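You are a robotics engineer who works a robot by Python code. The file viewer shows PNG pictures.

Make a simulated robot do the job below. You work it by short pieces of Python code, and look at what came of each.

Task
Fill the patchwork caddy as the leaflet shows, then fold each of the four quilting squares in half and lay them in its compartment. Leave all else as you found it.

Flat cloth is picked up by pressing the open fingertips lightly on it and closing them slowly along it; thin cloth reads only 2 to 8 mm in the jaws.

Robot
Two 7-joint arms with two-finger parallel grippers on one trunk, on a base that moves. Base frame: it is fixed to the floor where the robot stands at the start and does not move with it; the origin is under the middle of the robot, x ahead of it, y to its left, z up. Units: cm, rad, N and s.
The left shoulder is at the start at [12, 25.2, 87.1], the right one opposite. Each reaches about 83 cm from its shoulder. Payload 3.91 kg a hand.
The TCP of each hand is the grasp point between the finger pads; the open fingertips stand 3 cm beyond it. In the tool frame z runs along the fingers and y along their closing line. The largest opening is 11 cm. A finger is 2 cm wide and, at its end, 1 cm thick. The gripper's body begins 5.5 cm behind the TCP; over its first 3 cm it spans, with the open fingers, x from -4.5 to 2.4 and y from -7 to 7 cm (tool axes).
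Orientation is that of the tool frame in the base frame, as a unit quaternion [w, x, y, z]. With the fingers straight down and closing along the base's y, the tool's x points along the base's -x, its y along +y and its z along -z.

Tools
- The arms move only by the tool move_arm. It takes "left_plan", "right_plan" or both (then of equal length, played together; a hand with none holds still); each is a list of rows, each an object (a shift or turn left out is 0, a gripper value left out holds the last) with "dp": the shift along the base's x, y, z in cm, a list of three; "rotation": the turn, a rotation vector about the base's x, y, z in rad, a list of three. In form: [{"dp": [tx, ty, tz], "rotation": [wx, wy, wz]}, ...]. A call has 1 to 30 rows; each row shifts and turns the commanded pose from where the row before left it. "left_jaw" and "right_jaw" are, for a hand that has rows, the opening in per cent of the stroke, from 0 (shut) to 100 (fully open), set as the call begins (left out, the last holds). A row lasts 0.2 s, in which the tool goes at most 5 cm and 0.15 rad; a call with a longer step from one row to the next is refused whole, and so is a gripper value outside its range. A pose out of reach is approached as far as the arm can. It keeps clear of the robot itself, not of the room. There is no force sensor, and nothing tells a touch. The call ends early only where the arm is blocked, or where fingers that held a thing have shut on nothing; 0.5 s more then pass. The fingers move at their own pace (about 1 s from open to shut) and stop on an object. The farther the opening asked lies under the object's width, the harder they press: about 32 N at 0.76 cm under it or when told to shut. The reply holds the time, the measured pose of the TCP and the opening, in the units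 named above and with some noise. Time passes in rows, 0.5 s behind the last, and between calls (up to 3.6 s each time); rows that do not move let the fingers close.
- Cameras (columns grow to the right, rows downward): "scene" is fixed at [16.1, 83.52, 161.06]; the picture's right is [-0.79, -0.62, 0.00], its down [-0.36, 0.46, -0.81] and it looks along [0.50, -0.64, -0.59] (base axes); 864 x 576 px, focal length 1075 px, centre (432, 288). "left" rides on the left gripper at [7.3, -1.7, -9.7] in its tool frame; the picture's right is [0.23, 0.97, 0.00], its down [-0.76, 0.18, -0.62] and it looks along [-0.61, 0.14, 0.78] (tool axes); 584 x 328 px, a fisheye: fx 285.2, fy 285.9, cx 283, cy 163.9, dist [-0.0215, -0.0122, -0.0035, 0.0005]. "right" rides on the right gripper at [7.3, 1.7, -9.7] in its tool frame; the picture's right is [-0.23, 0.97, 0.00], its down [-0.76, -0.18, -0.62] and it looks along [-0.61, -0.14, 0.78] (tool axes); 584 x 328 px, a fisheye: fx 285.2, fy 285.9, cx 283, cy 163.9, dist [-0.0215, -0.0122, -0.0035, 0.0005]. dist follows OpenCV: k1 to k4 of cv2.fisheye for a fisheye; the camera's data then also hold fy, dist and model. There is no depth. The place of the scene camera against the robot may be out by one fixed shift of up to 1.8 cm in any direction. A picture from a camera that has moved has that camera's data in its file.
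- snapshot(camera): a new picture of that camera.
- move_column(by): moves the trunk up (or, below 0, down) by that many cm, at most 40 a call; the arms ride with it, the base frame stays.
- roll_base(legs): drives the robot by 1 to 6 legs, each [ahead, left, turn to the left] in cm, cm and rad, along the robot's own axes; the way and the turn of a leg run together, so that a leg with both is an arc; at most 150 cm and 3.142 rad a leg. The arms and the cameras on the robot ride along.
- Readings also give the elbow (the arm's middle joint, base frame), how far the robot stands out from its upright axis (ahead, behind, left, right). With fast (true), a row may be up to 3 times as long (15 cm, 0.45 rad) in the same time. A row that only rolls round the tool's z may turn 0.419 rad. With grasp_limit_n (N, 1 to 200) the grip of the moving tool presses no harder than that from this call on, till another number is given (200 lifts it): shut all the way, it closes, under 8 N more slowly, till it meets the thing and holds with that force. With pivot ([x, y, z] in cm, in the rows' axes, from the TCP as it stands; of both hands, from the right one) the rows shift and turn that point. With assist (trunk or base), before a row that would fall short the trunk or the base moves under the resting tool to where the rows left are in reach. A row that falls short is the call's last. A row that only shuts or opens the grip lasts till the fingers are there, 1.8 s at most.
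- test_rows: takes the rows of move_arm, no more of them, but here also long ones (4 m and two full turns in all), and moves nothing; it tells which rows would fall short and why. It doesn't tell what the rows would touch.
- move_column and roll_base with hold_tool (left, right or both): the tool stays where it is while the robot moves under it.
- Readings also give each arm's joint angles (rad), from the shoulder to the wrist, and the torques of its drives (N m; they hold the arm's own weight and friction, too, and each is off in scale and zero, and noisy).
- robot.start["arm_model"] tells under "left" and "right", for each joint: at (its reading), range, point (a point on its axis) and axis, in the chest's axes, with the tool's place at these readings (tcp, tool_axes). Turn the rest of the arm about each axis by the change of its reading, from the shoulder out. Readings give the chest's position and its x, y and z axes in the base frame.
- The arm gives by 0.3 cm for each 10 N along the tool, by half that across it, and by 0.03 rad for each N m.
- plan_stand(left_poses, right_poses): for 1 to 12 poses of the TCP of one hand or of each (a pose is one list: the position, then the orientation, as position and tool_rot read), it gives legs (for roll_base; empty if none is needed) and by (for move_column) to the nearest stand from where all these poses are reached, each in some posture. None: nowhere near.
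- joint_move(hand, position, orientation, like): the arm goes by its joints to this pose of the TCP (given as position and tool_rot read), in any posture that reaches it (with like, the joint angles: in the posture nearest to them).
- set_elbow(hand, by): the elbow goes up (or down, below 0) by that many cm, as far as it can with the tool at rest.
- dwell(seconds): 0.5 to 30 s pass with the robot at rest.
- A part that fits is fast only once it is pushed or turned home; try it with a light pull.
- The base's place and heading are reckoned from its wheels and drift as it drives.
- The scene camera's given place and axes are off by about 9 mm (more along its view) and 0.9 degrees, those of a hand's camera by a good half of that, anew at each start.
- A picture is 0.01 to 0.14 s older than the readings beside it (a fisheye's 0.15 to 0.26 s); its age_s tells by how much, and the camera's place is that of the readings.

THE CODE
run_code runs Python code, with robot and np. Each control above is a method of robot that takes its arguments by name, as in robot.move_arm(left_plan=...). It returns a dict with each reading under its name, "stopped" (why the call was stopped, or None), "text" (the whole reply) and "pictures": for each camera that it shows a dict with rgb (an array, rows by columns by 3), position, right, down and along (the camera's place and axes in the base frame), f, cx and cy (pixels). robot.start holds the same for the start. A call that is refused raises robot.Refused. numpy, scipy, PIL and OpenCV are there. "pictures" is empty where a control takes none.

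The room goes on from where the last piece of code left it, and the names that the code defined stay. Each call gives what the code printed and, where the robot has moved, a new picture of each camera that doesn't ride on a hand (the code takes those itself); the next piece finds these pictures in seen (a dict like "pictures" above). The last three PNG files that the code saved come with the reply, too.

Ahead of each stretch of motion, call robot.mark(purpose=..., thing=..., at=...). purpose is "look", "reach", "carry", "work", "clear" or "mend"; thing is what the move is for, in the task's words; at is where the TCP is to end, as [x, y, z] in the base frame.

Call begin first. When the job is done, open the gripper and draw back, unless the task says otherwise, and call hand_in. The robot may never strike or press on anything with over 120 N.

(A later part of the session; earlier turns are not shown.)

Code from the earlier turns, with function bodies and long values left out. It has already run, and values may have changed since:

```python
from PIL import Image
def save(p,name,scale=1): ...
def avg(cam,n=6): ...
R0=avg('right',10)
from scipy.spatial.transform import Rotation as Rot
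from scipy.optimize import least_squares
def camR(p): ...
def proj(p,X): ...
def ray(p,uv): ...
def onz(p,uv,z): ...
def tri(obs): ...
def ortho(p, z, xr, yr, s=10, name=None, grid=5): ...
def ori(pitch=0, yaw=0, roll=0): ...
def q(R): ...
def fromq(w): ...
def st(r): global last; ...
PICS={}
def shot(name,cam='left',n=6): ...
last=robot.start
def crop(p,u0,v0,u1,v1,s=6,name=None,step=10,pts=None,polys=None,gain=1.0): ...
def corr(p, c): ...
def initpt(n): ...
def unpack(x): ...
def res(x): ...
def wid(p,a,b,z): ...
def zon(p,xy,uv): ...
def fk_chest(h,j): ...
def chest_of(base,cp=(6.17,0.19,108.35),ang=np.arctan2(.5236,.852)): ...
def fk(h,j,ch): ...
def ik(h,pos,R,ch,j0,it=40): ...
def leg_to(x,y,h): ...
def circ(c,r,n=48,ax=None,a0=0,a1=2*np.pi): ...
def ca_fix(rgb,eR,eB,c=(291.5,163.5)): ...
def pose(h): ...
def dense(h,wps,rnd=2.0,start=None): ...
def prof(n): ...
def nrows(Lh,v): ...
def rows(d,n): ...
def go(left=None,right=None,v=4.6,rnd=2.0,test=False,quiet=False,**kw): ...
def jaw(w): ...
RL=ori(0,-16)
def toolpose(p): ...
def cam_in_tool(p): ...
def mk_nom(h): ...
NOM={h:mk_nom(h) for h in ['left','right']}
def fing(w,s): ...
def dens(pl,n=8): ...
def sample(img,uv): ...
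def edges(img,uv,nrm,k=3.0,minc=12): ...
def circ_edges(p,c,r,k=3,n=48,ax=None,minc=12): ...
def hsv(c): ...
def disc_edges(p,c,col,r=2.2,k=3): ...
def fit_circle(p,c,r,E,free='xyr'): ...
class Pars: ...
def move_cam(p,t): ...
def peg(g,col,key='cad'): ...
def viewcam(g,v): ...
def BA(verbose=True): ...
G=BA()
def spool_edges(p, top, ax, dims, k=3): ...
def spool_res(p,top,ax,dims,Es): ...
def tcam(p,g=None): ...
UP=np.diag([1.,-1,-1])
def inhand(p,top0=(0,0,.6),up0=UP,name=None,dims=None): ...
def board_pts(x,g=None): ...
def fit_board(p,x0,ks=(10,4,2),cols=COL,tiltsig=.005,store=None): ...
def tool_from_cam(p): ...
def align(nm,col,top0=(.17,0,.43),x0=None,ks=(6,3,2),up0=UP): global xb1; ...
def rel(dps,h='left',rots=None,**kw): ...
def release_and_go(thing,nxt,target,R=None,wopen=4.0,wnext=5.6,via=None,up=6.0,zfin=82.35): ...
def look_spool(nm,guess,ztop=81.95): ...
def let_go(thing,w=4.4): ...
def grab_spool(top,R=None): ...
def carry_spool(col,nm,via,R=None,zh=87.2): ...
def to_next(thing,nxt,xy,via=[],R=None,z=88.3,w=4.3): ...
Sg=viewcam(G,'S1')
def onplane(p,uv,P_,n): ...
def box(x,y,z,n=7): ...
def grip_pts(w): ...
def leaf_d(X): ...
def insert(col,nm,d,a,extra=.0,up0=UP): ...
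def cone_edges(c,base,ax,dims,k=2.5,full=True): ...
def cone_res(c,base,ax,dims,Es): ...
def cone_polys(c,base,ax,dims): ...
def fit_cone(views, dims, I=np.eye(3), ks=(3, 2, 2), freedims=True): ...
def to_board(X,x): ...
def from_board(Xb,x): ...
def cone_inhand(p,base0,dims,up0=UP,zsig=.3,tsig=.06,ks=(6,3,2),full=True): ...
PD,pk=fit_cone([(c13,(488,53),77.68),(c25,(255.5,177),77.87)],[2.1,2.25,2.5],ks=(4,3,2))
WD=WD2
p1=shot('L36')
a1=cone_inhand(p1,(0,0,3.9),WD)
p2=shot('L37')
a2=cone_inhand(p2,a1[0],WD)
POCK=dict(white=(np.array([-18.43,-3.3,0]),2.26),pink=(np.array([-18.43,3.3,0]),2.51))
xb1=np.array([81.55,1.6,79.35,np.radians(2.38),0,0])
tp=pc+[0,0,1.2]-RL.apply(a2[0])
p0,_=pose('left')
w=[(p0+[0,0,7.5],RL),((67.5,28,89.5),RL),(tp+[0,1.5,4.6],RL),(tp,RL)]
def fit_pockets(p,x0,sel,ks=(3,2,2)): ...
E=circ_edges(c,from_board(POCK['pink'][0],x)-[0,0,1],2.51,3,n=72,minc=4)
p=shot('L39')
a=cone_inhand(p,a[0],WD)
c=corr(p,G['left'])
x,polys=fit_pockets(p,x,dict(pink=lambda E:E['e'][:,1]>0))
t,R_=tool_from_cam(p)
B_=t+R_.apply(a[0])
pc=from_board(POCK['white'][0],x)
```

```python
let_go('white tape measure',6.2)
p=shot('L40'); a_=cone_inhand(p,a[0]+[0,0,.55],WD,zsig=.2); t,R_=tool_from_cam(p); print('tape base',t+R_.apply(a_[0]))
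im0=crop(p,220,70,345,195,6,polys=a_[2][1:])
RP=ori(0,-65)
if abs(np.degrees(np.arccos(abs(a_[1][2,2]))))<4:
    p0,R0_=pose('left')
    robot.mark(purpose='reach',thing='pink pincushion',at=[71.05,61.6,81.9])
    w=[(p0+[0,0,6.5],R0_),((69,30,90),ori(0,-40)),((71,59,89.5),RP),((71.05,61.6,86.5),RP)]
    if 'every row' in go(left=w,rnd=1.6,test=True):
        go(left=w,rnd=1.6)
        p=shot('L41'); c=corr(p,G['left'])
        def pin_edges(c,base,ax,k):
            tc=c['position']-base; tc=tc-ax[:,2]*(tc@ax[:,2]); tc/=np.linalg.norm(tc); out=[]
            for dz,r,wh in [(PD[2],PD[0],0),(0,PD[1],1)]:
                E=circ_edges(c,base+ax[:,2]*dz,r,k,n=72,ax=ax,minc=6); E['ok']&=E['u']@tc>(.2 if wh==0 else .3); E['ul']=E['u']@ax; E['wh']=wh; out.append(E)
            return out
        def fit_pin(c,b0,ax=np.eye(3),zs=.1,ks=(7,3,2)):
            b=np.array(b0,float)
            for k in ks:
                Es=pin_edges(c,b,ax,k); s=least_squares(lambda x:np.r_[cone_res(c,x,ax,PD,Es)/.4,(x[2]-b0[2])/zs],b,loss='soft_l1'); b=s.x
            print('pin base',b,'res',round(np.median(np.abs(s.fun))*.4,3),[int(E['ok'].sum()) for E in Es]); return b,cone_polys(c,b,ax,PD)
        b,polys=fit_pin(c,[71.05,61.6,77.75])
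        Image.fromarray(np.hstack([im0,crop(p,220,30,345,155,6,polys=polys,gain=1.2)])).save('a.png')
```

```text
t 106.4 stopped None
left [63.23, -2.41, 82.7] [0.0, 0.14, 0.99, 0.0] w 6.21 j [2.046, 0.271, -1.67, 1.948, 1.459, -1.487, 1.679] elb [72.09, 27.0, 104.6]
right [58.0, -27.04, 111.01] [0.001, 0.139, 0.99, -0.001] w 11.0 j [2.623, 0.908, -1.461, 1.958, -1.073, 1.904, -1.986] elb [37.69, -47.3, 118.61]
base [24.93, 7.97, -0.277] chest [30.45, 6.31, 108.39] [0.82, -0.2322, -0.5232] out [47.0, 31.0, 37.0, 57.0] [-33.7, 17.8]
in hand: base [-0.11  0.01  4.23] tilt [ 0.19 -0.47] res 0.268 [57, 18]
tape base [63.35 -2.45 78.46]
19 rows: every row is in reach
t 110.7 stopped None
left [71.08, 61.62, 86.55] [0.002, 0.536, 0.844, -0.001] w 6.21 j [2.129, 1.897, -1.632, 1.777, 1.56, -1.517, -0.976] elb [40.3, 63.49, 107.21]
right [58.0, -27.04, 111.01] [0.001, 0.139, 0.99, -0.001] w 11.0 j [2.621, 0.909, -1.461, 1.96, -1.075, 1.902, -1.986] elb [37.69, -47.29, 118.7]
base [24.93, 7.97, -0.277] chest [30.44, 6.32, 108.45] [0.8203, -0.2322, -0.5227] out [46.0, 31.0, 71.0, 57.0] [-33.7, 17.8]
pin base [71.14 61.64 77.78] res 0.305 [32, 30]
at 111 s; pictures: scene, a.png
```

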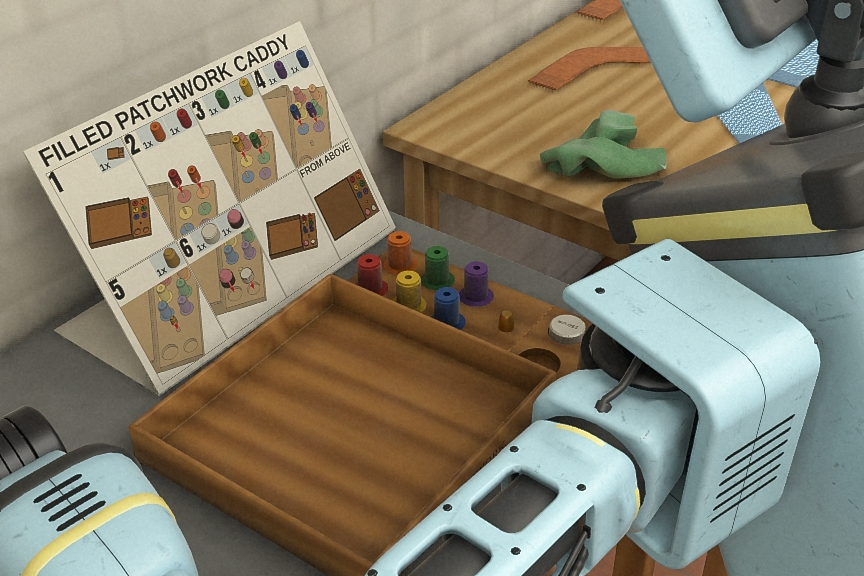

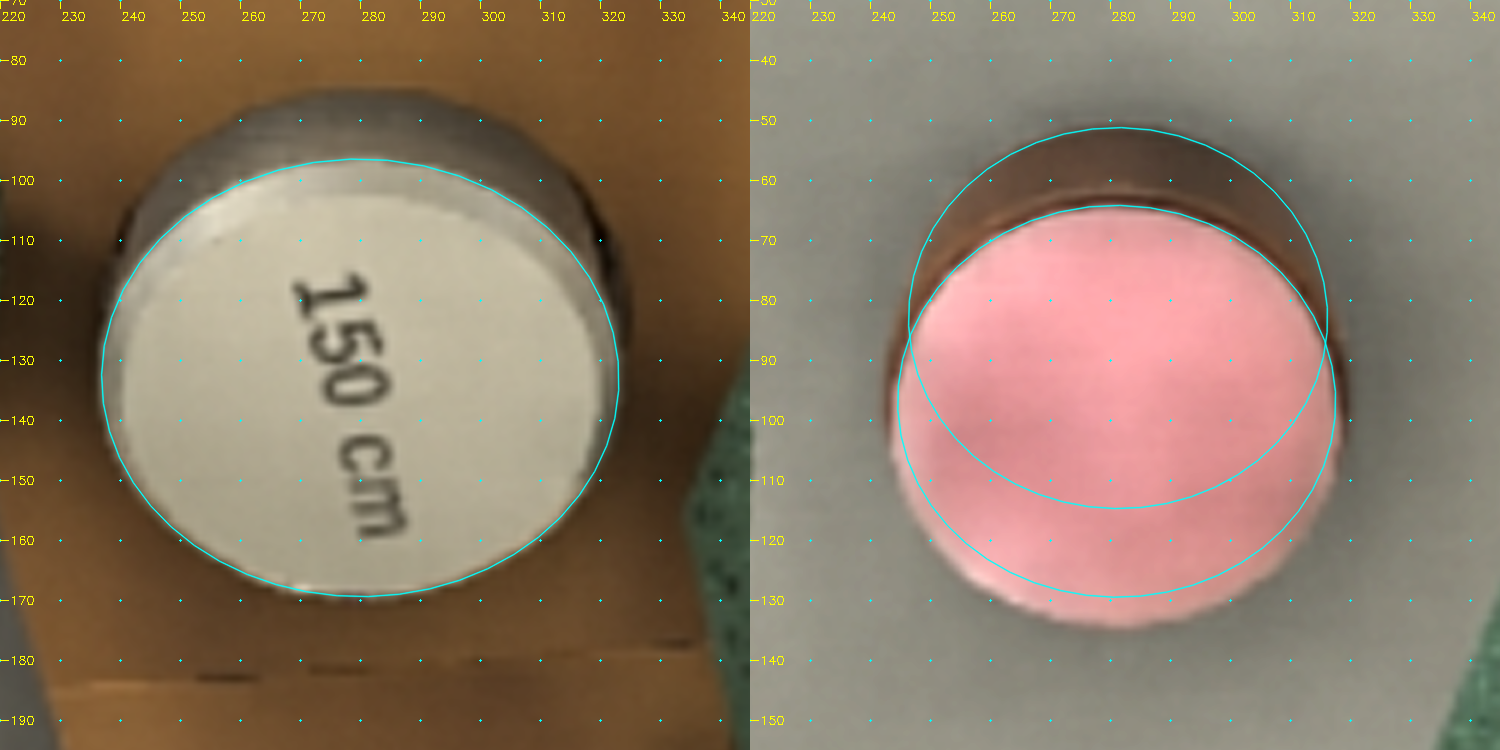

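```python
go(left=[((b[0],b[1],84.8),RP),((b[0],b[1],81.88),RP)],v=2.5,rnd=.5)
p1=shot('L42'); b1,pl1=fit_pin(tcam(p1),[0,0,4.1],UP)
r=robot.move_arm(left_plan=[{}],left_jaw=0,grasp_limit_n=14); st(r)
p2=shot('L43'); b2,pl2=fit_pin(tcam(p2),b1,UP)
Image.fromarray(np.hstack([crop(p_,220,65,345,195,6,polys=a_,gain=1.3) for p_,a_ in [(p1,pl1),(p2,pl2)]])).save('b.png')
xb1=np.array([81.52,1.75,79.32,np.radians(2.8),0,0])
pc=from_board(POCK['pink'][0],xb1); tp=pc+[0,0,1.6]-RP.apply(b2); print(pc,tp)
if 4.2<r['left_width']<4.9:
    robot.mark(purpose='carry',thing='pink pincushion',at=[tp[0],tp[1],82.5])
    p0,_=pose('left'); w=[(p0+[0,0,7.5],RP),((68,32,90),RP),(tp+[0,0,5.2],RP),(tp,RP)]
    u,Pp,sl=dense('left',w,1.2); m=(Pp[:,2]-4.1<82.8)&(Pp[:,1]<30); print('max y below wall top',Pp[m,1].max())
    if 'every row' in go(left=w,rnd=1.2,test=True):
        go(left=w,rnd=1.2)
        p=shot('L44'); b3,pl=fit_pin(tcam(p),b2,UP); c=corr(p,G['left'])
        polys=pl+[proj(c,circ(from_board(v[0],xb1),v[1])) for v in POCK.values()]
        crop(p,160,20,450,240,5.5,'a.png',polys=polys,step=20,gain=1.2)
```

```text
t 111.5 stopped None
left [71.15, 61.62, 81.85] [-0.002, 0.54, 0.842, 0.0] w 6.21 j [2.07, 1.871, -1.731, 1.756, 1.545, -1.367, -0.979] elb [41.09, 63.52, 107.29]
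right [58.0, -27.03, 111.02] [0.001, 0.139, 0.99, -0.001] w 11.0 j [2.621, 0.908, -1.461, 1.96, -1.075, 1.904, -1.986] elb [37.69, -47.29, 118.7]
base [24.93, 7.97, -0.277] chest [30.44, 6.33, 108.45] [0.8203, -0.2323, -0.5227] out [46.0, 31.0, 71.0, 57.0] [-33.7, 17.8]
pin base [-0.07 -0.02  4.35] res 0.24 [32, 29]
t 112.9 stopped None
left [71.17, 61.61, 81.85] [-0.002, 0.537, 0.843, 0.0] w 4.61 j [2.07, 1.871, -1.731, 1.756, 1.545, -1.365, -0.972] elb [41.09, 63.52, 107.29]
right [58.0, -27.04, 111.01] [0.001, 0.139, 0.99, -0.001] w 11.0 j [2.621, 0.908, -1.461, 1.96, -1.075, 1.904, -1.986] elb [37.69, -47.29, 118.7]
base [24.93, 7.97, -0.277] chest [30.44, 6.32, 108.45] [0.8202, -0.2323, -0.5227] out [46.0, 31.0, 71.0, 57.0] [-33.7, 17.8]
pin base [-0.09  0.05  4.17] res 0.23 [32, 29]
[62.95  4.15 79.32] [62.87  4.2  85.09]
max y below wall top 4.2045207110885885
18 rows: every row is in reach
t 117.2 stopped None
left [62.86, 4.2, 85.1] [0.001, 0.537, 0.843, 0.002] w 4.61 j [2.086, 0.466, -1.642, 2.164, 1.494, -1.522, 0.845] elb [72.22, 33.4, 106.0]
right [58.01, -27.03, 111.03] [0.001, 0.139, 0.99, -0.001] w 11.0 j [2.625, 0.908, -1.459, 1.958, -1.073, 1.906, -1.984] elb [37.7, -47.3, 118.61]
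base [24.93, 7.97, -0.277] chest [30.47, 6.33, 108.37] [0.8196, -0.2321, -0.5237] out [46.0, 31.0, 44.0, 57.0] [-33.7, 17.8]
pin base [-0.04  0.02  4.06] res 0.249 [30, 26]
at 117 s; pictures: scene, b.png, a.png
```

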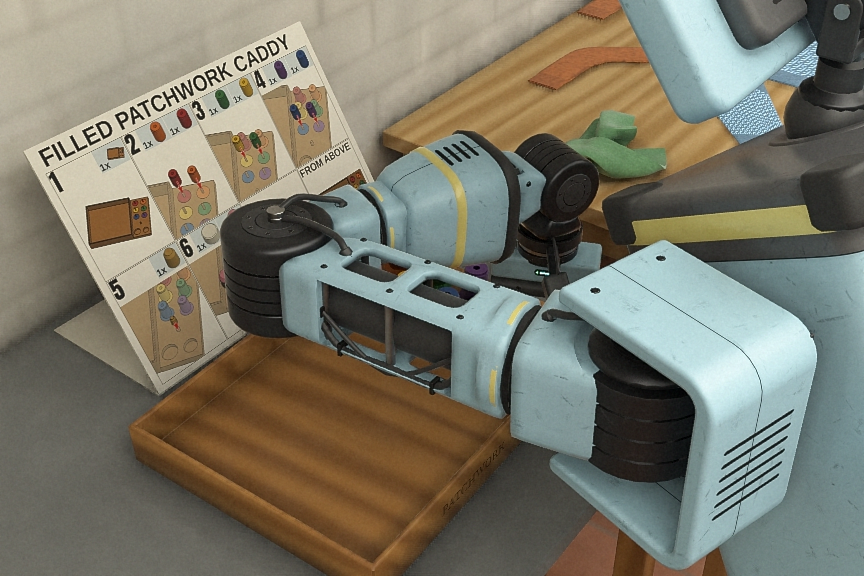

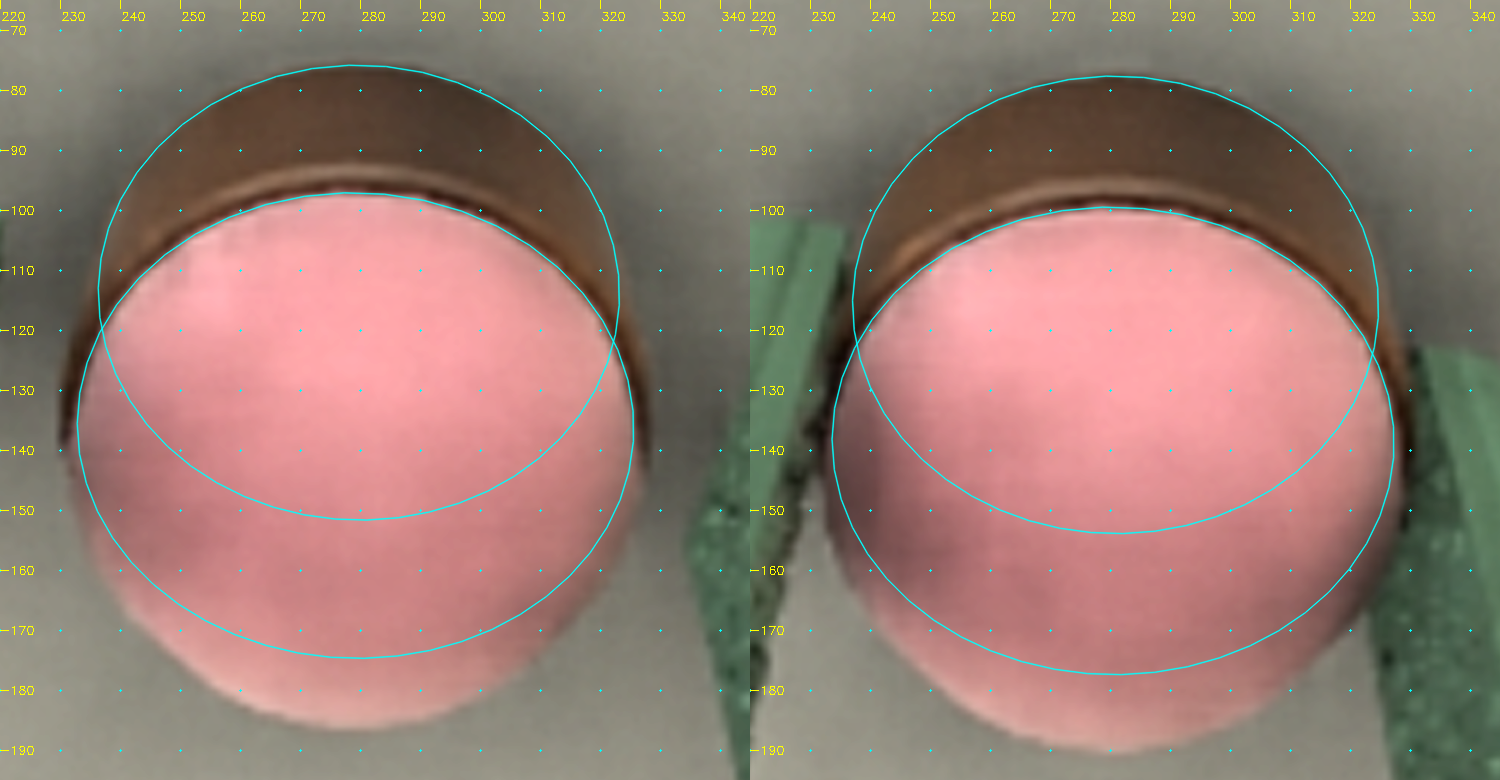

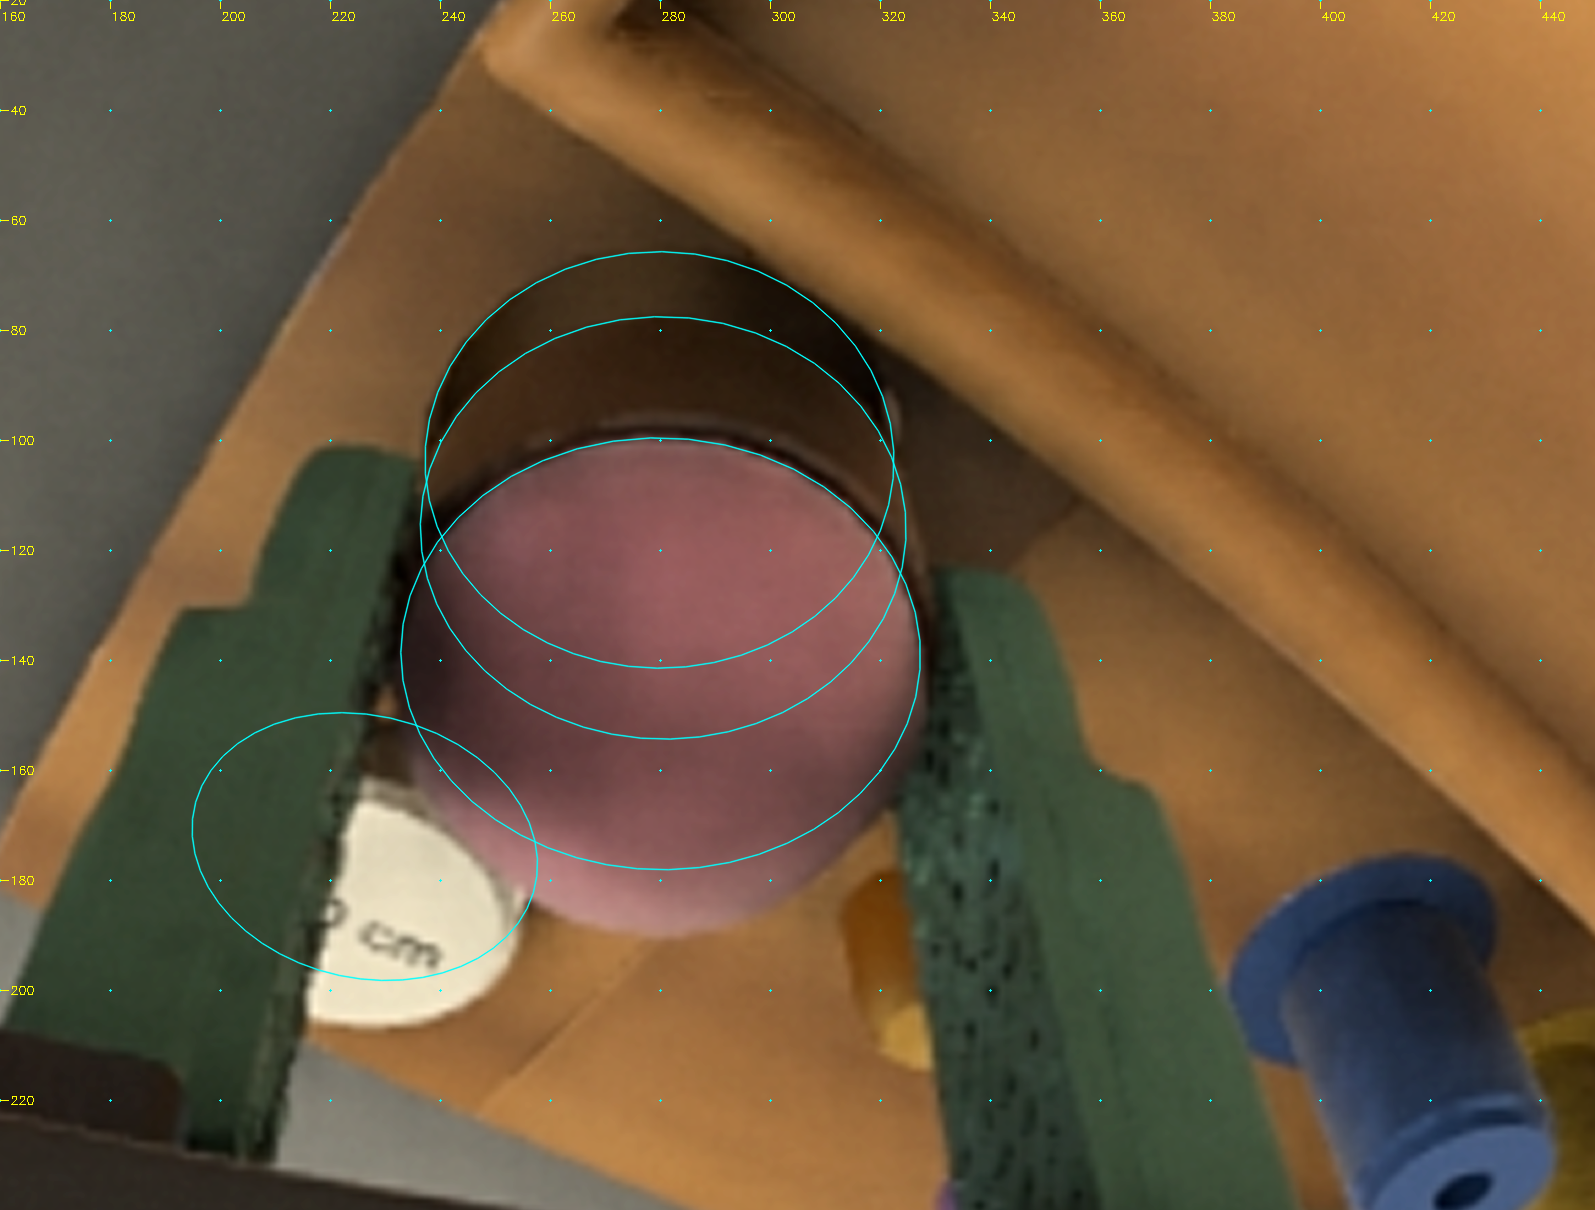

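```python
x,polys=fit_pockets(p,xb1,dict(pink=lambda E:(E['e'][:,1]<92)&((E['e'][:,0]<292))))
xd,pts,Rb,pl2=fit_board(p,xb1,ks=(4,2,2),cols=['blue','yellow']); print(from_board(POCK['pink'][0],xd))
t,R_=tool_from_cam(p); B_=t+R_.apply([-.07,.03,4.12]); pc=from_board(POCK['pink'][0],x); print(B_,pc,pc-B_)
a=crop(p,225,50,340,135,7,gain=2.6,step=0); b_=crop(p,225,50,340,135,7,polys=polys+pl,gain=2.6,step=0)
Image.fromarray(np.hstack([a,b_])).save('a.png')
```

```text
board [81.51  1.82 79.3 ] 2.7999996554545326 res 0.14653892280143088 {'pink': 21}
board [81.53  1.71 79.45] [ 2.42 -0.07  0.06] res 0.143 {'blue': 27, 'yellow': 14}
[62.97  4.23 79.47]
[62.95  4.23 80.96] [62.94  4.21 79.3 ] [-0.01 -0.02 -1.66]
at 117 s; pictures: a.png
```

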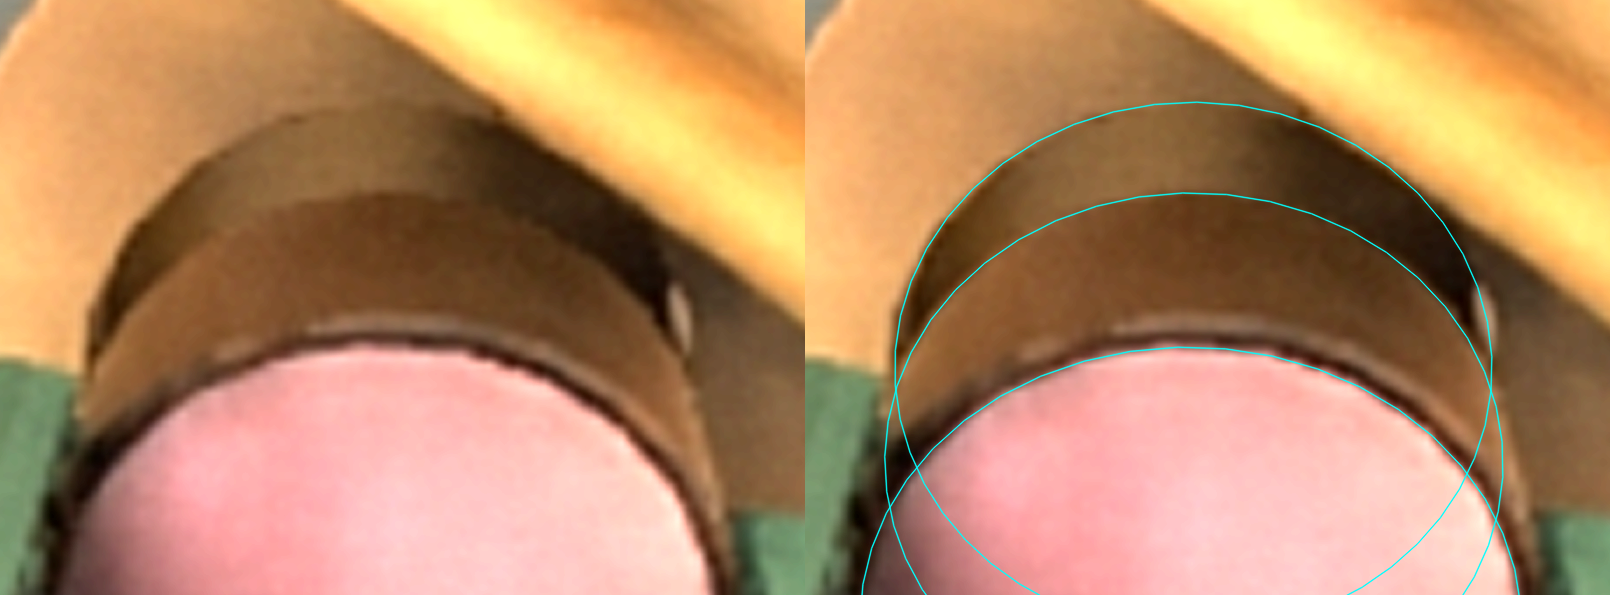

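```python
rel([[-.02,0,-.7],[0,0,-.6],[0,0,-.35],[0,0,-.35],[0,0,-.5]]); print(last['left_joint torques'])
p=shot('L45'); c=corr(p,G['left']); b4,pl=fit_pin(tcam(p),b3,UP)
polys=pl[1:]+[proj(c,circ(from_board(POCK['pink'][0],x),2.51))]
crop(p,200,45,380,215,6,'a.png',polys=polys,step=20,gain=1.6)
```

```text
t 118.5 stopped None
left [62.89, 4.18, 82.64] [0.0, 0.537, 0.843, 0.003] w 4.61 j [2.042, 0.463, -1.677, 2.152, 1.429, -1.497, 0.841] elb [72.12, 33.41, 104.51]
right [58.0, -27.03, 111.01] [0.001, 0.139, 0.99, -0.001] w 11.0 j [2.625, 0.908, -1.459, 1.958, -1.073, 1.906, -1.984] elb [37.7, -47.3, 118.61]
base [24.93, 7.97, -0.277] chest [30.47, 6.33, 108.37] [0.8197, -0.2321, -0.5237] out [46.0, 31.0, 44.0, 57.0] [-33.7, 17.8]
[14.94, 1.08, 8.37, -0.4, -0.03, -0.05, -0.03]
pin base [-0.11  0.02  4.18] res 0.242 [30, 17]
at 119 s; pictures: scene, a.png
```

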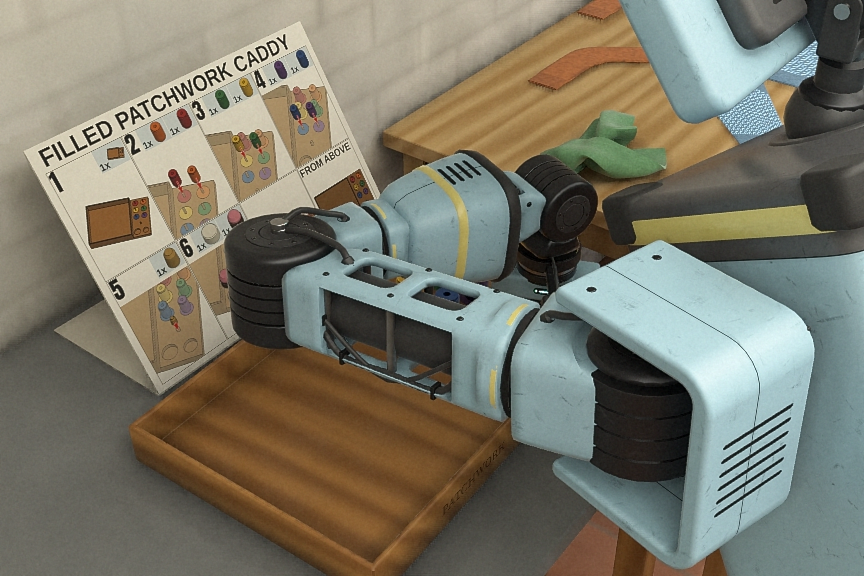

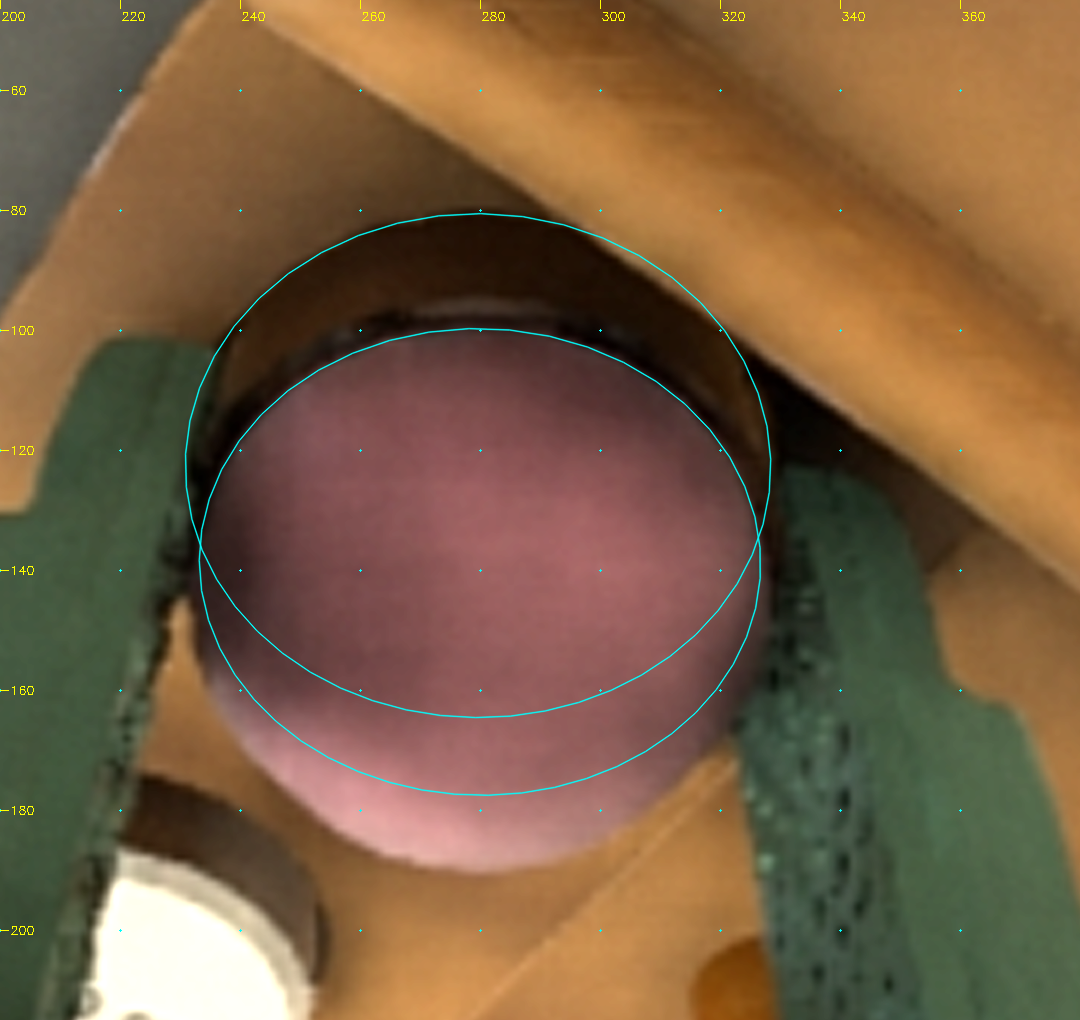

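```python
let_go('pink pincushion',5.7)
p=shot('L46'); b5,pl=fit_pin(tcam(p),b4+[0,0,.35],UP); t,R_=tool_from_cam(p); print('pin base',t+R_.apply(b5))
p0,R0_=pose('left')
robot.mark(purpose='clear',thing='pink pincushion',at=[63.5,7,96])
go(left=[(p0+[0,0,7],R0_),((63.5,7,96),ori(0,-80))],rnd=1.5)
p=shot('L47')
crop(p,120,0,520,260,3.5,'a.png',step=0,gain=1.2)
Image.fromarray(np.hstack([crop(R0,150,125,220,200,9,gain=1.5,step=5),crop(R0,360,80,430,155,9,gain=1.5,step=5)])).save('b.png')
```

```text
t 119.3 stopped None
left [62.88, 4.15, 82.8] [0.001, 0.537, 0.843, 0.002] w 5.71 j [2.044, 0.463, -1.676, 2.154, 1.433, -1.499, 0.841] elb [72.1, 33.42, 104.61]
right [58.0, -27.04, 111.01] [0.001, 0.139, 0.99, -0.001] w 11.0 j [2.625, 0.908, -1.459, 1.958, -1.073, 1.906, -1.984] elb [37.7, -47.3, 118.61]
base [24.93, 7.97, -0.277] chest [30.47, 6.33, 108.37] [0.8197, -0.2321, -0.5237] out [46.0, 31.0, 44.0, 57.0] [-33.7, 17.8]
pin base [-0.12  0.07  4.54] res 0.287 [31, 19]
pin base [63.05  4.18 78.21]
t 120.9 stopped None
left [63.51, 7.07, 96.07] [0.001, 0.644, 0.765, 0.0] w 5.71 j [2.246, 0.562, -1.436, 2.199, 1.773, -1.669, 0.531] elb [71.51, 36.71, 111.4]
right [58.0, -27.03, 111.01] [0.001, 0.139, 0.99, -0.001] w 11.0 j [2.623, 0.908, -1.461, 1.958, -1.073, 1.904, -1.986] elb [37.7, -47.3, 118.61]
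base [24.93, 7.97, -0.277] chest [30.46, 6.34, 108.4] [0.8199, -0.2322, -0.5233] out [46.0, 31.0, 47.0, 57.0] [-33.7, 17.8]
at 121 s; pictures: scene, a.png, b.png
```

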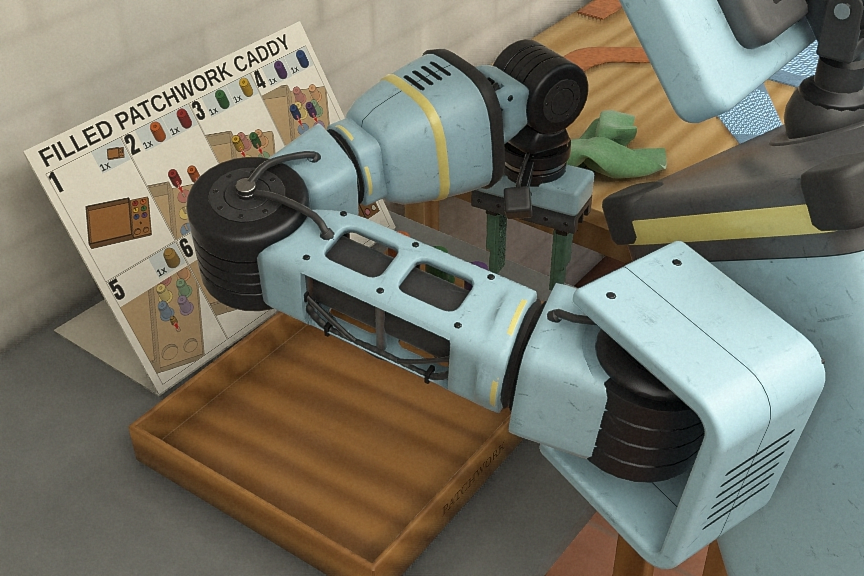

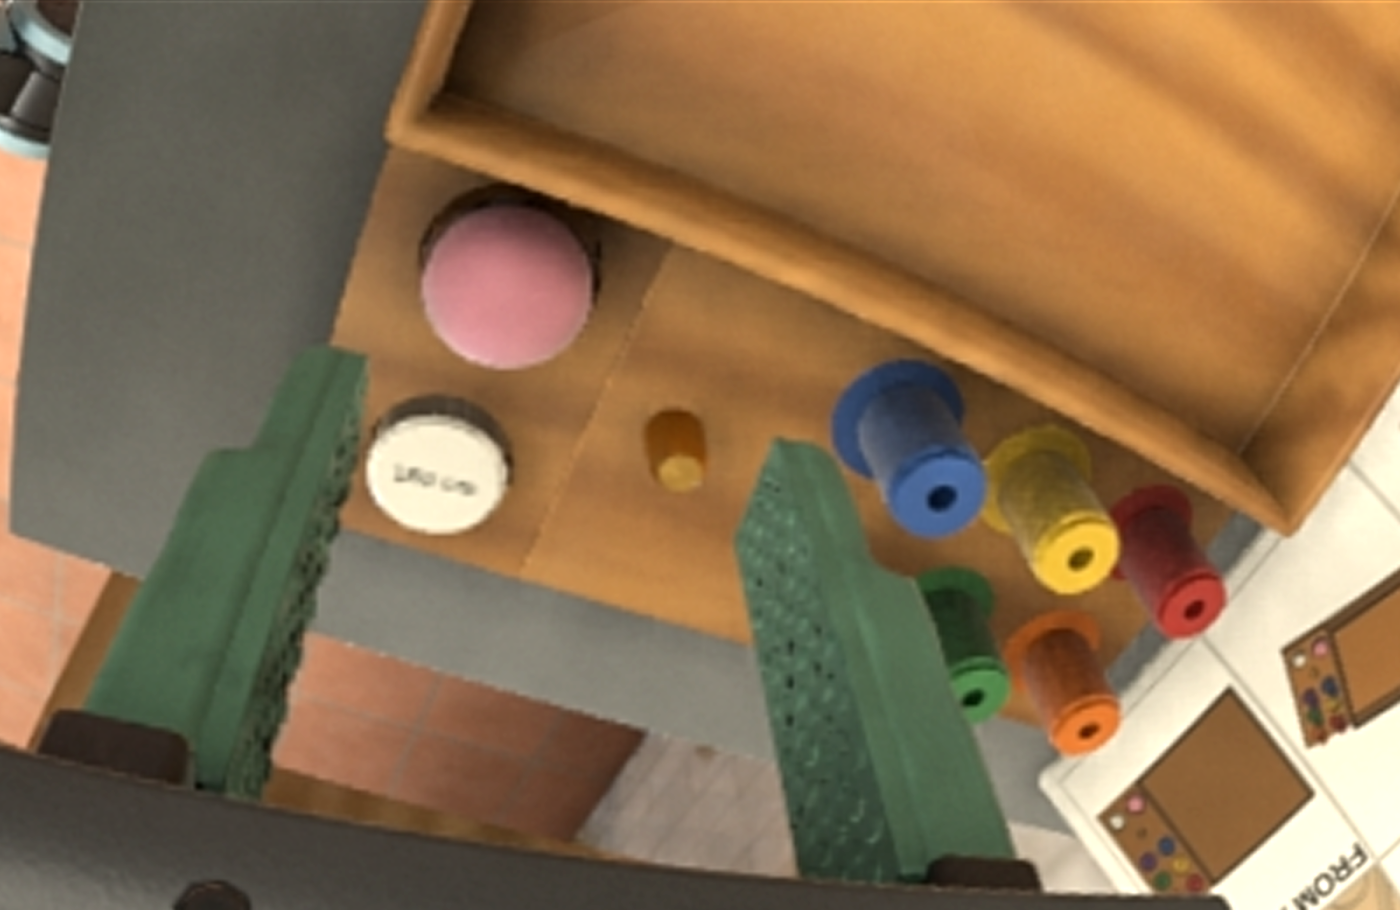

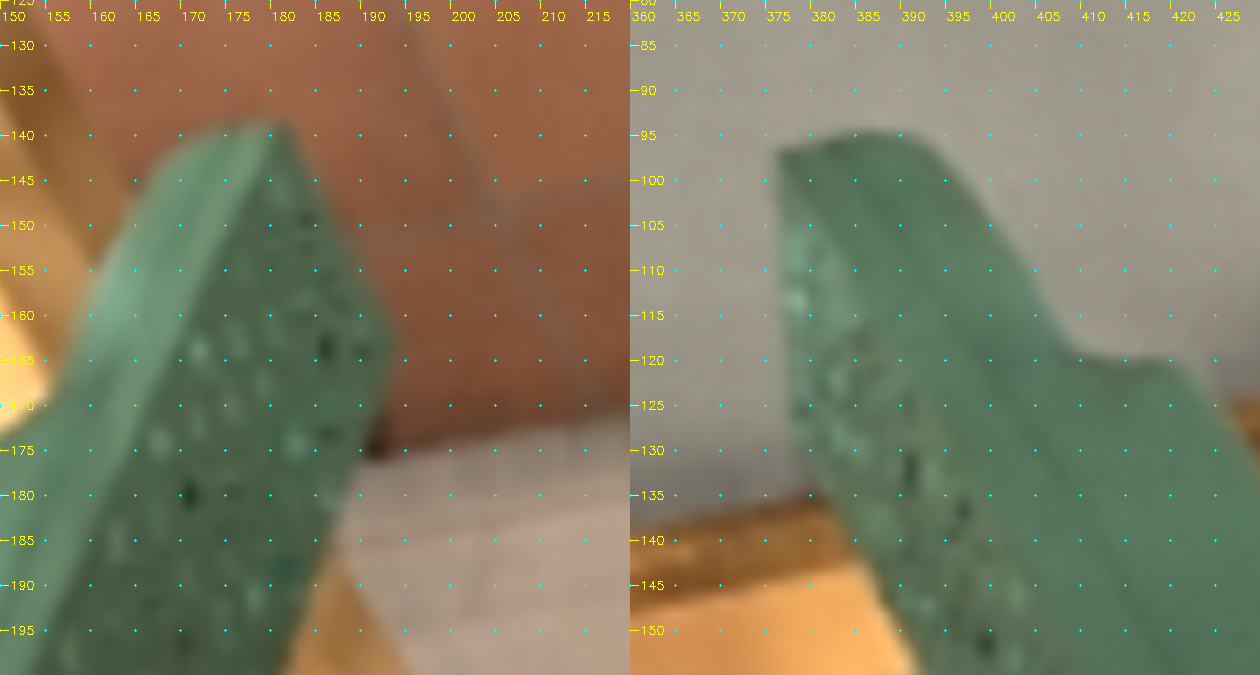

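```python
FR_=[((1,-1),(181.5,138.3)),((-1,-1),(194.2,163.5)),((1,1),(376.2,96.6)),((-1,1),(378.3,129.5))]
def f(x): 
    c=corr(NOM['right'],x); return np.concatenate([(proj(c,[sx*G['fw'][0],sy*(5.5+G['fg'][0]),G['fz'][0]])-uv)/.8 for (sx,sy),uv in FR_]+[(x-G['right'])/np.array([.003]*3+[.3]*3)])
s=least_squares(f,G['right']); print(f(G['right'])[:8]*.8,s.fun[:8]*.8,np.degrees(s.x[:3]),s.x[3:]); G['right']=s.x
YL=ori(0,-90);YR=ori(0,90)
def chest_rel():
    b=last['robot x, y, heading']; return Rot.from_euler('z',-b[2]).apply(np.array(last['chest position'])-[b[0],b[1],0])
cp=chest_rel(); print(cp)
def both_ik(base,x,y,z,hs=10,roll=0):
    ch=chest_of(base,cp); out=[]
    for h,sg,R_,j0 in [('left',1,YL,[2.1,1,-1.6,1.8,1.55,-1.5,-.3]),('right',-1,YR,[2.1,1,-1.6,1.8,-1.55,1.5,.3])]:
        R2=Rot.from_euler('y',roll,degrees=True)*R_
        j,e,m,pp=ik(h,(x,y+sg*hs,z),R2,ch,j0,25); out.append((round(e,2),round(m.min(),2),int(m.argmin()),j.round(2).tolist()))
    return out
for nm,base,x,y in [('green',(30,82,0),64.2,81.7),('orange',(30,82,0),93.2,82),('red',(30,92,0),63.8,111.7),('red',(24,100,0),63.8,111.7),('purple',(40,91,0),93,112.3),('caddy',(30,24,0),62,24),('caddy',(30,24,0),87,24)]:
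    for z in [80.7,98]: print(nm,base,z,both_ik(base,x,y,z))
print(both_ik((30,24,0),74,24,81,roll=35),both_ik((30,24,0),75,24,81,roll=-35))
for x,y in [(64.2,81.7),(93.2,82),(63.8,111.7),(93,112.3)]:
    print(x,y,robot.plan_stand(left_poses=[[x,y+10,z]+q(YL) for z in (80.7,98)],right_poses=[[x,y-10,z]+q(YR) for z in (80.7,98)])['text'].replace('\n',' '))
```

```text
[ 6.09 -2.83  6.25 -1.83 13.07 -3.86 12.26 -6.  ] [-0.08  0.63 -0.12  0.54  0.34  0.87  0.1  -2.11] [-0.49 -0.28 -0.34] [ 0.21 -0.15 -0.94]
[  5.76  -0.06 108.4 ]
green (30, 82, 0) 80.7 [(np.float64(0.0), np.float64(0.22), 3, [2.01, 0.56, -1.73, 2.3, 1.35, -1.47, 0.19]), (np.float64(5.69), np.float64(0.0), 6, [1.53, 0.54, -1.26, 2.3, -1.96, 1.88, 3.0])]
green (30, 82, 0) 98 [(np.float64(0.0), np.float64(0.24), 3, [2.38, 0.57, -1.48, 2.28, 1.88, -1.6, 0.16]), (np.float64(3.54), np.float64(0.0), 6, [2.84, 0.53, -1.95, 2.29, -1.07, 1.21, 3.0])]
orange (30, 82, 0) 80.7 [(np.float64(0.0), np.float64(0.56), 5, [2.01, 0.24, -1.63, 1.06, 1.52, -1.45, -0.75]), (np.float64(0.0), np.float64(0.56), 5, [2.02, 0.24, -1.63, 1.06, -1.62, 1.44, 2.39])]
orange (30, 82, 0) 98 [(np.float64(0.0), np.float64(0.33), 5, [2.31, 0.24, -1.6, 1.04, 1.72, -1.67, -0.76]), (np.float64(0.0), np.float64(0.36), 5, [2.33, 0.23, -1.65, 1.04, -1.38, 1.65, 2.38])]
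red (30, 92, 0) 80.7 [(np.float64(0.0), np.float64(0.08), 3, [1.93, 1.3, -1.67, 2.44, 1.32, -1.43, -0.41]), (np.float64(7.04), np.float64(0.0), 5, [1.43, -0.12, -1.24, 1.8, -2.22, 2.01, 3.0])]
red (30, 92, 0) 98 [(np.float64(0.0), np.float64(0.1), 3, [2.36, 1.28, -1.44, 2.42, 1.88, -1.75, -0.4]), (np.float64(2.3), np.float64(0.0), 6, [2.96, -0.15, -1.97, 1.79, -0.73, 1.03, 3.0])]
red (24, 100, 0) 80.7 [(np.float64(0.0), np.float64(0.27), 3, [1.99, 0.94, -1.68, 2.24, 1.37, -1.45, -0.26]), (np.float64(4.97), np.float64(0.0), 6, [1.68, 0.19, -1.36, 1.87, -1.96, 1.8, 3.0])]
red (24, 100, 0) 98 [(np.float64(0.0), np.float64(0.29), 3, [2.37, 0.94, -1.52, 2.22, 1.84, -1.68, -0.27]), (np.float64(2.53), np.float64(0.0), 6, [2.72, 0.16, -1.88, 1.86, -1.04, 1.25, 3.0])]
purple (40, 91, 0) 80.7 [(np.float64(0.0), np.float64(0.58), 5, [2.0, 0.94, -1.63, 1.71, 1.48, -1.42, -0.8]), (np.float64(0.0), np.float64(0.22), 1, [1.99, -0.19, -1.62, 1.01, -1.67, 1.48, 2.78])]
purple (40, 91, 0) 98 [(np.float64(0.0), np.float64(0.3), 5, [2.35, 0.94, -1.6, 1.69, 1.73, -1.71, -0.81]), (np.float64(0.0), np.float64(0.21), 1, [2.36, -0.19, -1.63, 0.99, -1.31, 1.61, 2.75])]
caddy (30, 24, 0) 80.7 [(np.float64(0.0), np.float64(0.15), 3, [2.0, 0.56, -1.75, 2.37, 1.33, -1.48, 0.26]), (np.float64(6.54), np.float64(0.0), 6, [1.42, 0.5, -1.19, 2.36, -2.02, 1.99, 3.0])]
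caddy (30, 24, 0) 98 [(np.float64(0.0), np.float64(0.17), 3, [2.38, 0.57, -1.46, 2.35, 1.9, -1.59, 0.22]), (np.float64(3.67), np.float64(0.0), 6, [2.96, 0.48, -2.02, 2.34, -1.0, 1.1, 3.0])]
caddy (30, 24, 0) 80.7 [(np.float64(0.0), np.float64(0.57), 5, [2.02, 0.39, -1.65, 1.43, 1.49, -1.44, -0.52]), (np.float64(0.0), np.float64(0.38), 6, [2.01, 0.38, -1.63, 1.42, -1.66, 1.45, 2.62])]
caddy (30, 24, 0) 98 [(np.float64(0.0), np.float64(0.36), 5, [2.33, 0.38, -1.6, 1.41, 1.76, -1.65, -0.54]), (np.float64(0.0), np.float64(0.39), 5, [2.37, 0.38, -1.65, 1.41, -1.35, 1.62, 2.6])]
[(np.float64(0.0), np.float64(0.35), 5, [1.99, 0.41, -1.71, 1.5, 2.01, -1.66, -0.49]), (np.float64(0.0), np.float64(0.38), 6, [2.07, 0.39, -1.82, 1.5, -1.06, 1.59, 2.62])] [(np.float64(0.0), np.float64(0.24), 3, [1.98, 0.55, -1.81, 2.27, 0.67, -1.55, 0.24]), (np.float64(0.0), np.float64(0.02), 6, [1.45, 0.54, -1.28, 2.27, -2.7, 1.8, 2.98])]
64.2 81.7 legs: [[-15.0, 45.0, 0.0], [0.0, 0.0, 0.524]] by: 0.0
93.2 82 legs: [[0.0, 67.5, 0.0], [0.0, 0.0, 0.262]] by: 0.0
63.8 111.7 legs: [[-30.0, 82.5, 0.0], [0.0, 0.0, 0.262]] by: 0.0
93 112.3 legs: [[0.0, 82.5, 0.0], [0.0, 0.0, 0.524]] by: 10.0
at 121 s; pictures: scene
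```

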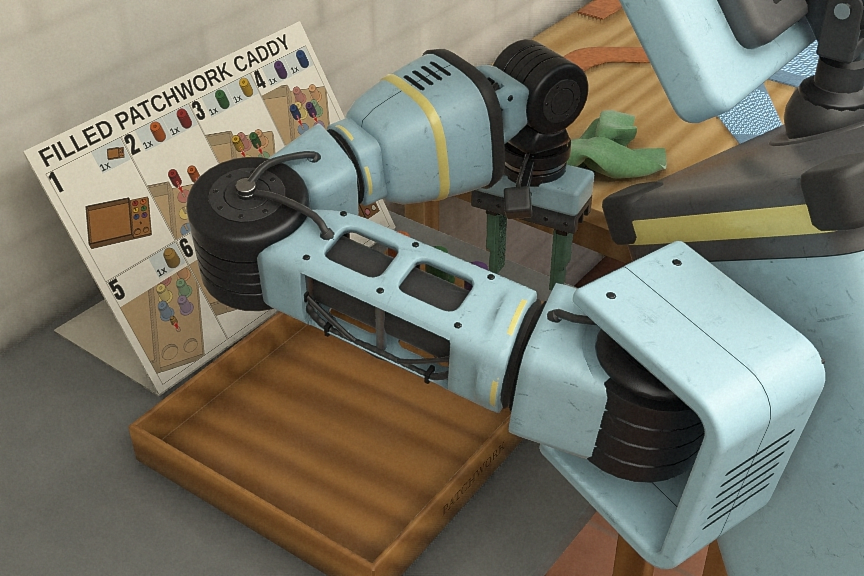

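```python
YR=YL
def both_ik(base,x,y,z,hs=10,roll=0):
    ch=chest_of(base,cp); out=[]
    for h,sg,R_,j0 in [('left',1,YL,[2.1,1,-1.6,1.8,1.55,-1.5,-.3]),('right',-1,YR,[2.1,.5,-1.6,1.8,-1.55,1.5,-.3])]:
        R2=Rot.from_euler('y',roll,degrees=True)*R_
        j,e,m,pp=ik(h,(x,y+sg*hs,z),R2,ch,j0,25); out.append((float(round(e,2)),float(round(m.min(),2)),int(m.argmin()),j.round(2).tolist()))
    return out
for nm,base,x,y in [('green',(30,82,0),64.2,81.7),('red',(28,92,0),63.8,111.7),('purple',(40,91,0),93,112.3),('purple',(38,90,.15),93,112.3)]:
    for z in [80.7,98]: print(nm,base,z,both_ik(base,x,y,z))
print(both_ik((30,24,0),74,24,81,roll=35),both_ik((30,24,0),75,24,81,roll=-35))
b=last['robot x, y, heading']
for x,y in [(64.2,81.7),(93.2,82),(63.8,111.7),(93,112.3)]:
    r=robot.plan_stand(left_poses=[[x,y+10,z]+q(YL) for z in (80.7,98)],right_poses=[[x,y-10,z]+q(YR) for z in (80.7,98)])
    lg=r['legs']; print(x,y,r['text'].replace('\n',' '),np.array(b[:2])+Rot.from_euler('z',b[2]).apply(lg[0][:2]+[0])[:2],b[2]+sum(l[2] for l in lg))
Sg2=dict(Sg); Sg2['rgb']=PICS['S1']['rgb']
print('inner top corners',onz(Sg,np.array([[136.,426],[373,566],[549,372.5],[331,277]]),G['FL'][2]))
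print('floor corner z',zon(Sg,onz(Sg,np.array([331.,277]),G['FL'][2]),(332.6,304)))
ortho(viewcam(G,'L1'),77.8,(45,112),(62,132),18,'a.png',5)
```

```text
green (30, 82, 0) 80.7 [(0.0, 0.22, 3, [2.01, 0.56, -1.73, 2.3, 1.35, -1.47, 0.19]), (0.0, 0.21, 3, [2.03, 0.57, -1.76, 2.3, -1.79, 1.45, 0.19])]
green (30, 82, 0) 98 [(0.0, 0.24, 3, [2.38, 0.57, -1.48, 2.28, 1.88, -1.6, 0.16]), (0.0, 0.23, 3, [2.39, 0.58, -1.49, 2.29, -1.25, 1.59, 0.14])]
red (28, 92, 0) 80.7 [(0.0, 0.14, 3, [1.94, 1.26, -1.67, 2.37, 1.34, -1.43, -0.44]), (0.0, 0.35, 1, [2.04, -0.05, -1.73, 1.75, -1.68, 1.43, 0.25])]
red (28, 92, 0) 98 [(0.0, 0.16, 3, [2.36, 1.25, -1.47, 2.35, 1.86, -1.75, -0.44]), (0.0, 0.36, 1, [2.39, -0.04, -1.52, 1.73, -1.3, 1.56, 0.21])]
purple (40, 91, 0) 80.7 [(0.0, 0.58, 5, [2.0, 0.94, -1.63, 1.71, 1.48, -1.42, -0.8]), (0.0, 0.21, 1, [2.02, -0.19, -1.67, 1.01, -1.62, 1.45, -0.36])]
purple (40, 91, 0) 98 [(0.0, 0.3, 5, [2.35, 0.94, -1.6, 1.69, 1.73, -1.71, -0.81]), (0.0, 0.21, 1, [2.34, -0.19, -1.59, 0.99, -1.35, 1.64, -0.38])]
purple (38, 90, 0.15) 80.7 [(0.0, 0.58, 5, [2.01, 0.65, -1.63, 1.43, 1.5, -1.43, -0.94]), (0.0, 0.4, 1, [2.03, 0.0, -1.67, 1.13, -1.61, 1.44, -0.29])]
purple (38, 90, 0.15) 98 [(0.0, 0.33, 5, [2.33, 0.65, -1.61, 1.41, 1.72, -1.68, -0.95]), (0.0, 0.37, 5, [2.34, -0.0, -1.61, 1.11, -1.36, 1.63, -0.31])]
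[(0.0, 0.35, 5, [1.99, 0.41, -1.71, 1.5, 2.01, -1.66, -0.49]), (0.0, 0.37, 5, [2.02, 0.4, -1.75, 1.5, -1.11, 1.64, -0.5])] [(0.0, 0.24, 3, [1.98, 0.55, -1.81, 2.27, 0.67, -1.55, 0.24]), (0.0, 0.24, 3, [2.07, 0.53, -1.91, 2.27, -2.44, 1.49, 0.32])]
64.2 81.7 legs: [[-15.0, 45.0, 0.0], [0.0, 0.0, 0.524]] by: 0.0 [22.81 55.36] 0.247
93.2 82 legs: [[0.0, 67.5, 0.0], [0.0, 0.0, 0.262]] by: 0.0 [43.39 72.9 ] -0.015000000000000013
63.8 111.7 legs: [[-30.0, 82.5, 0.0], [0.0, 0.0, 0.262]] by: 0.0 [18.63 95.53] -0.015000000000000013
93 112.3 legs: [[0.0, 82.5, 0.0], [0.0, 0.0, 0.524]] by: 10.0 [47.49 87.33] 0.247
inner top corners [[88.96 40.54 82.39]
 [58.24 39.19 82.39]
 [60.    7.9  82.39]
 [90.44  9.35 82.39]]
floor corner z 78.25247384519777
at 121 s; pictures: scene, a.png
```

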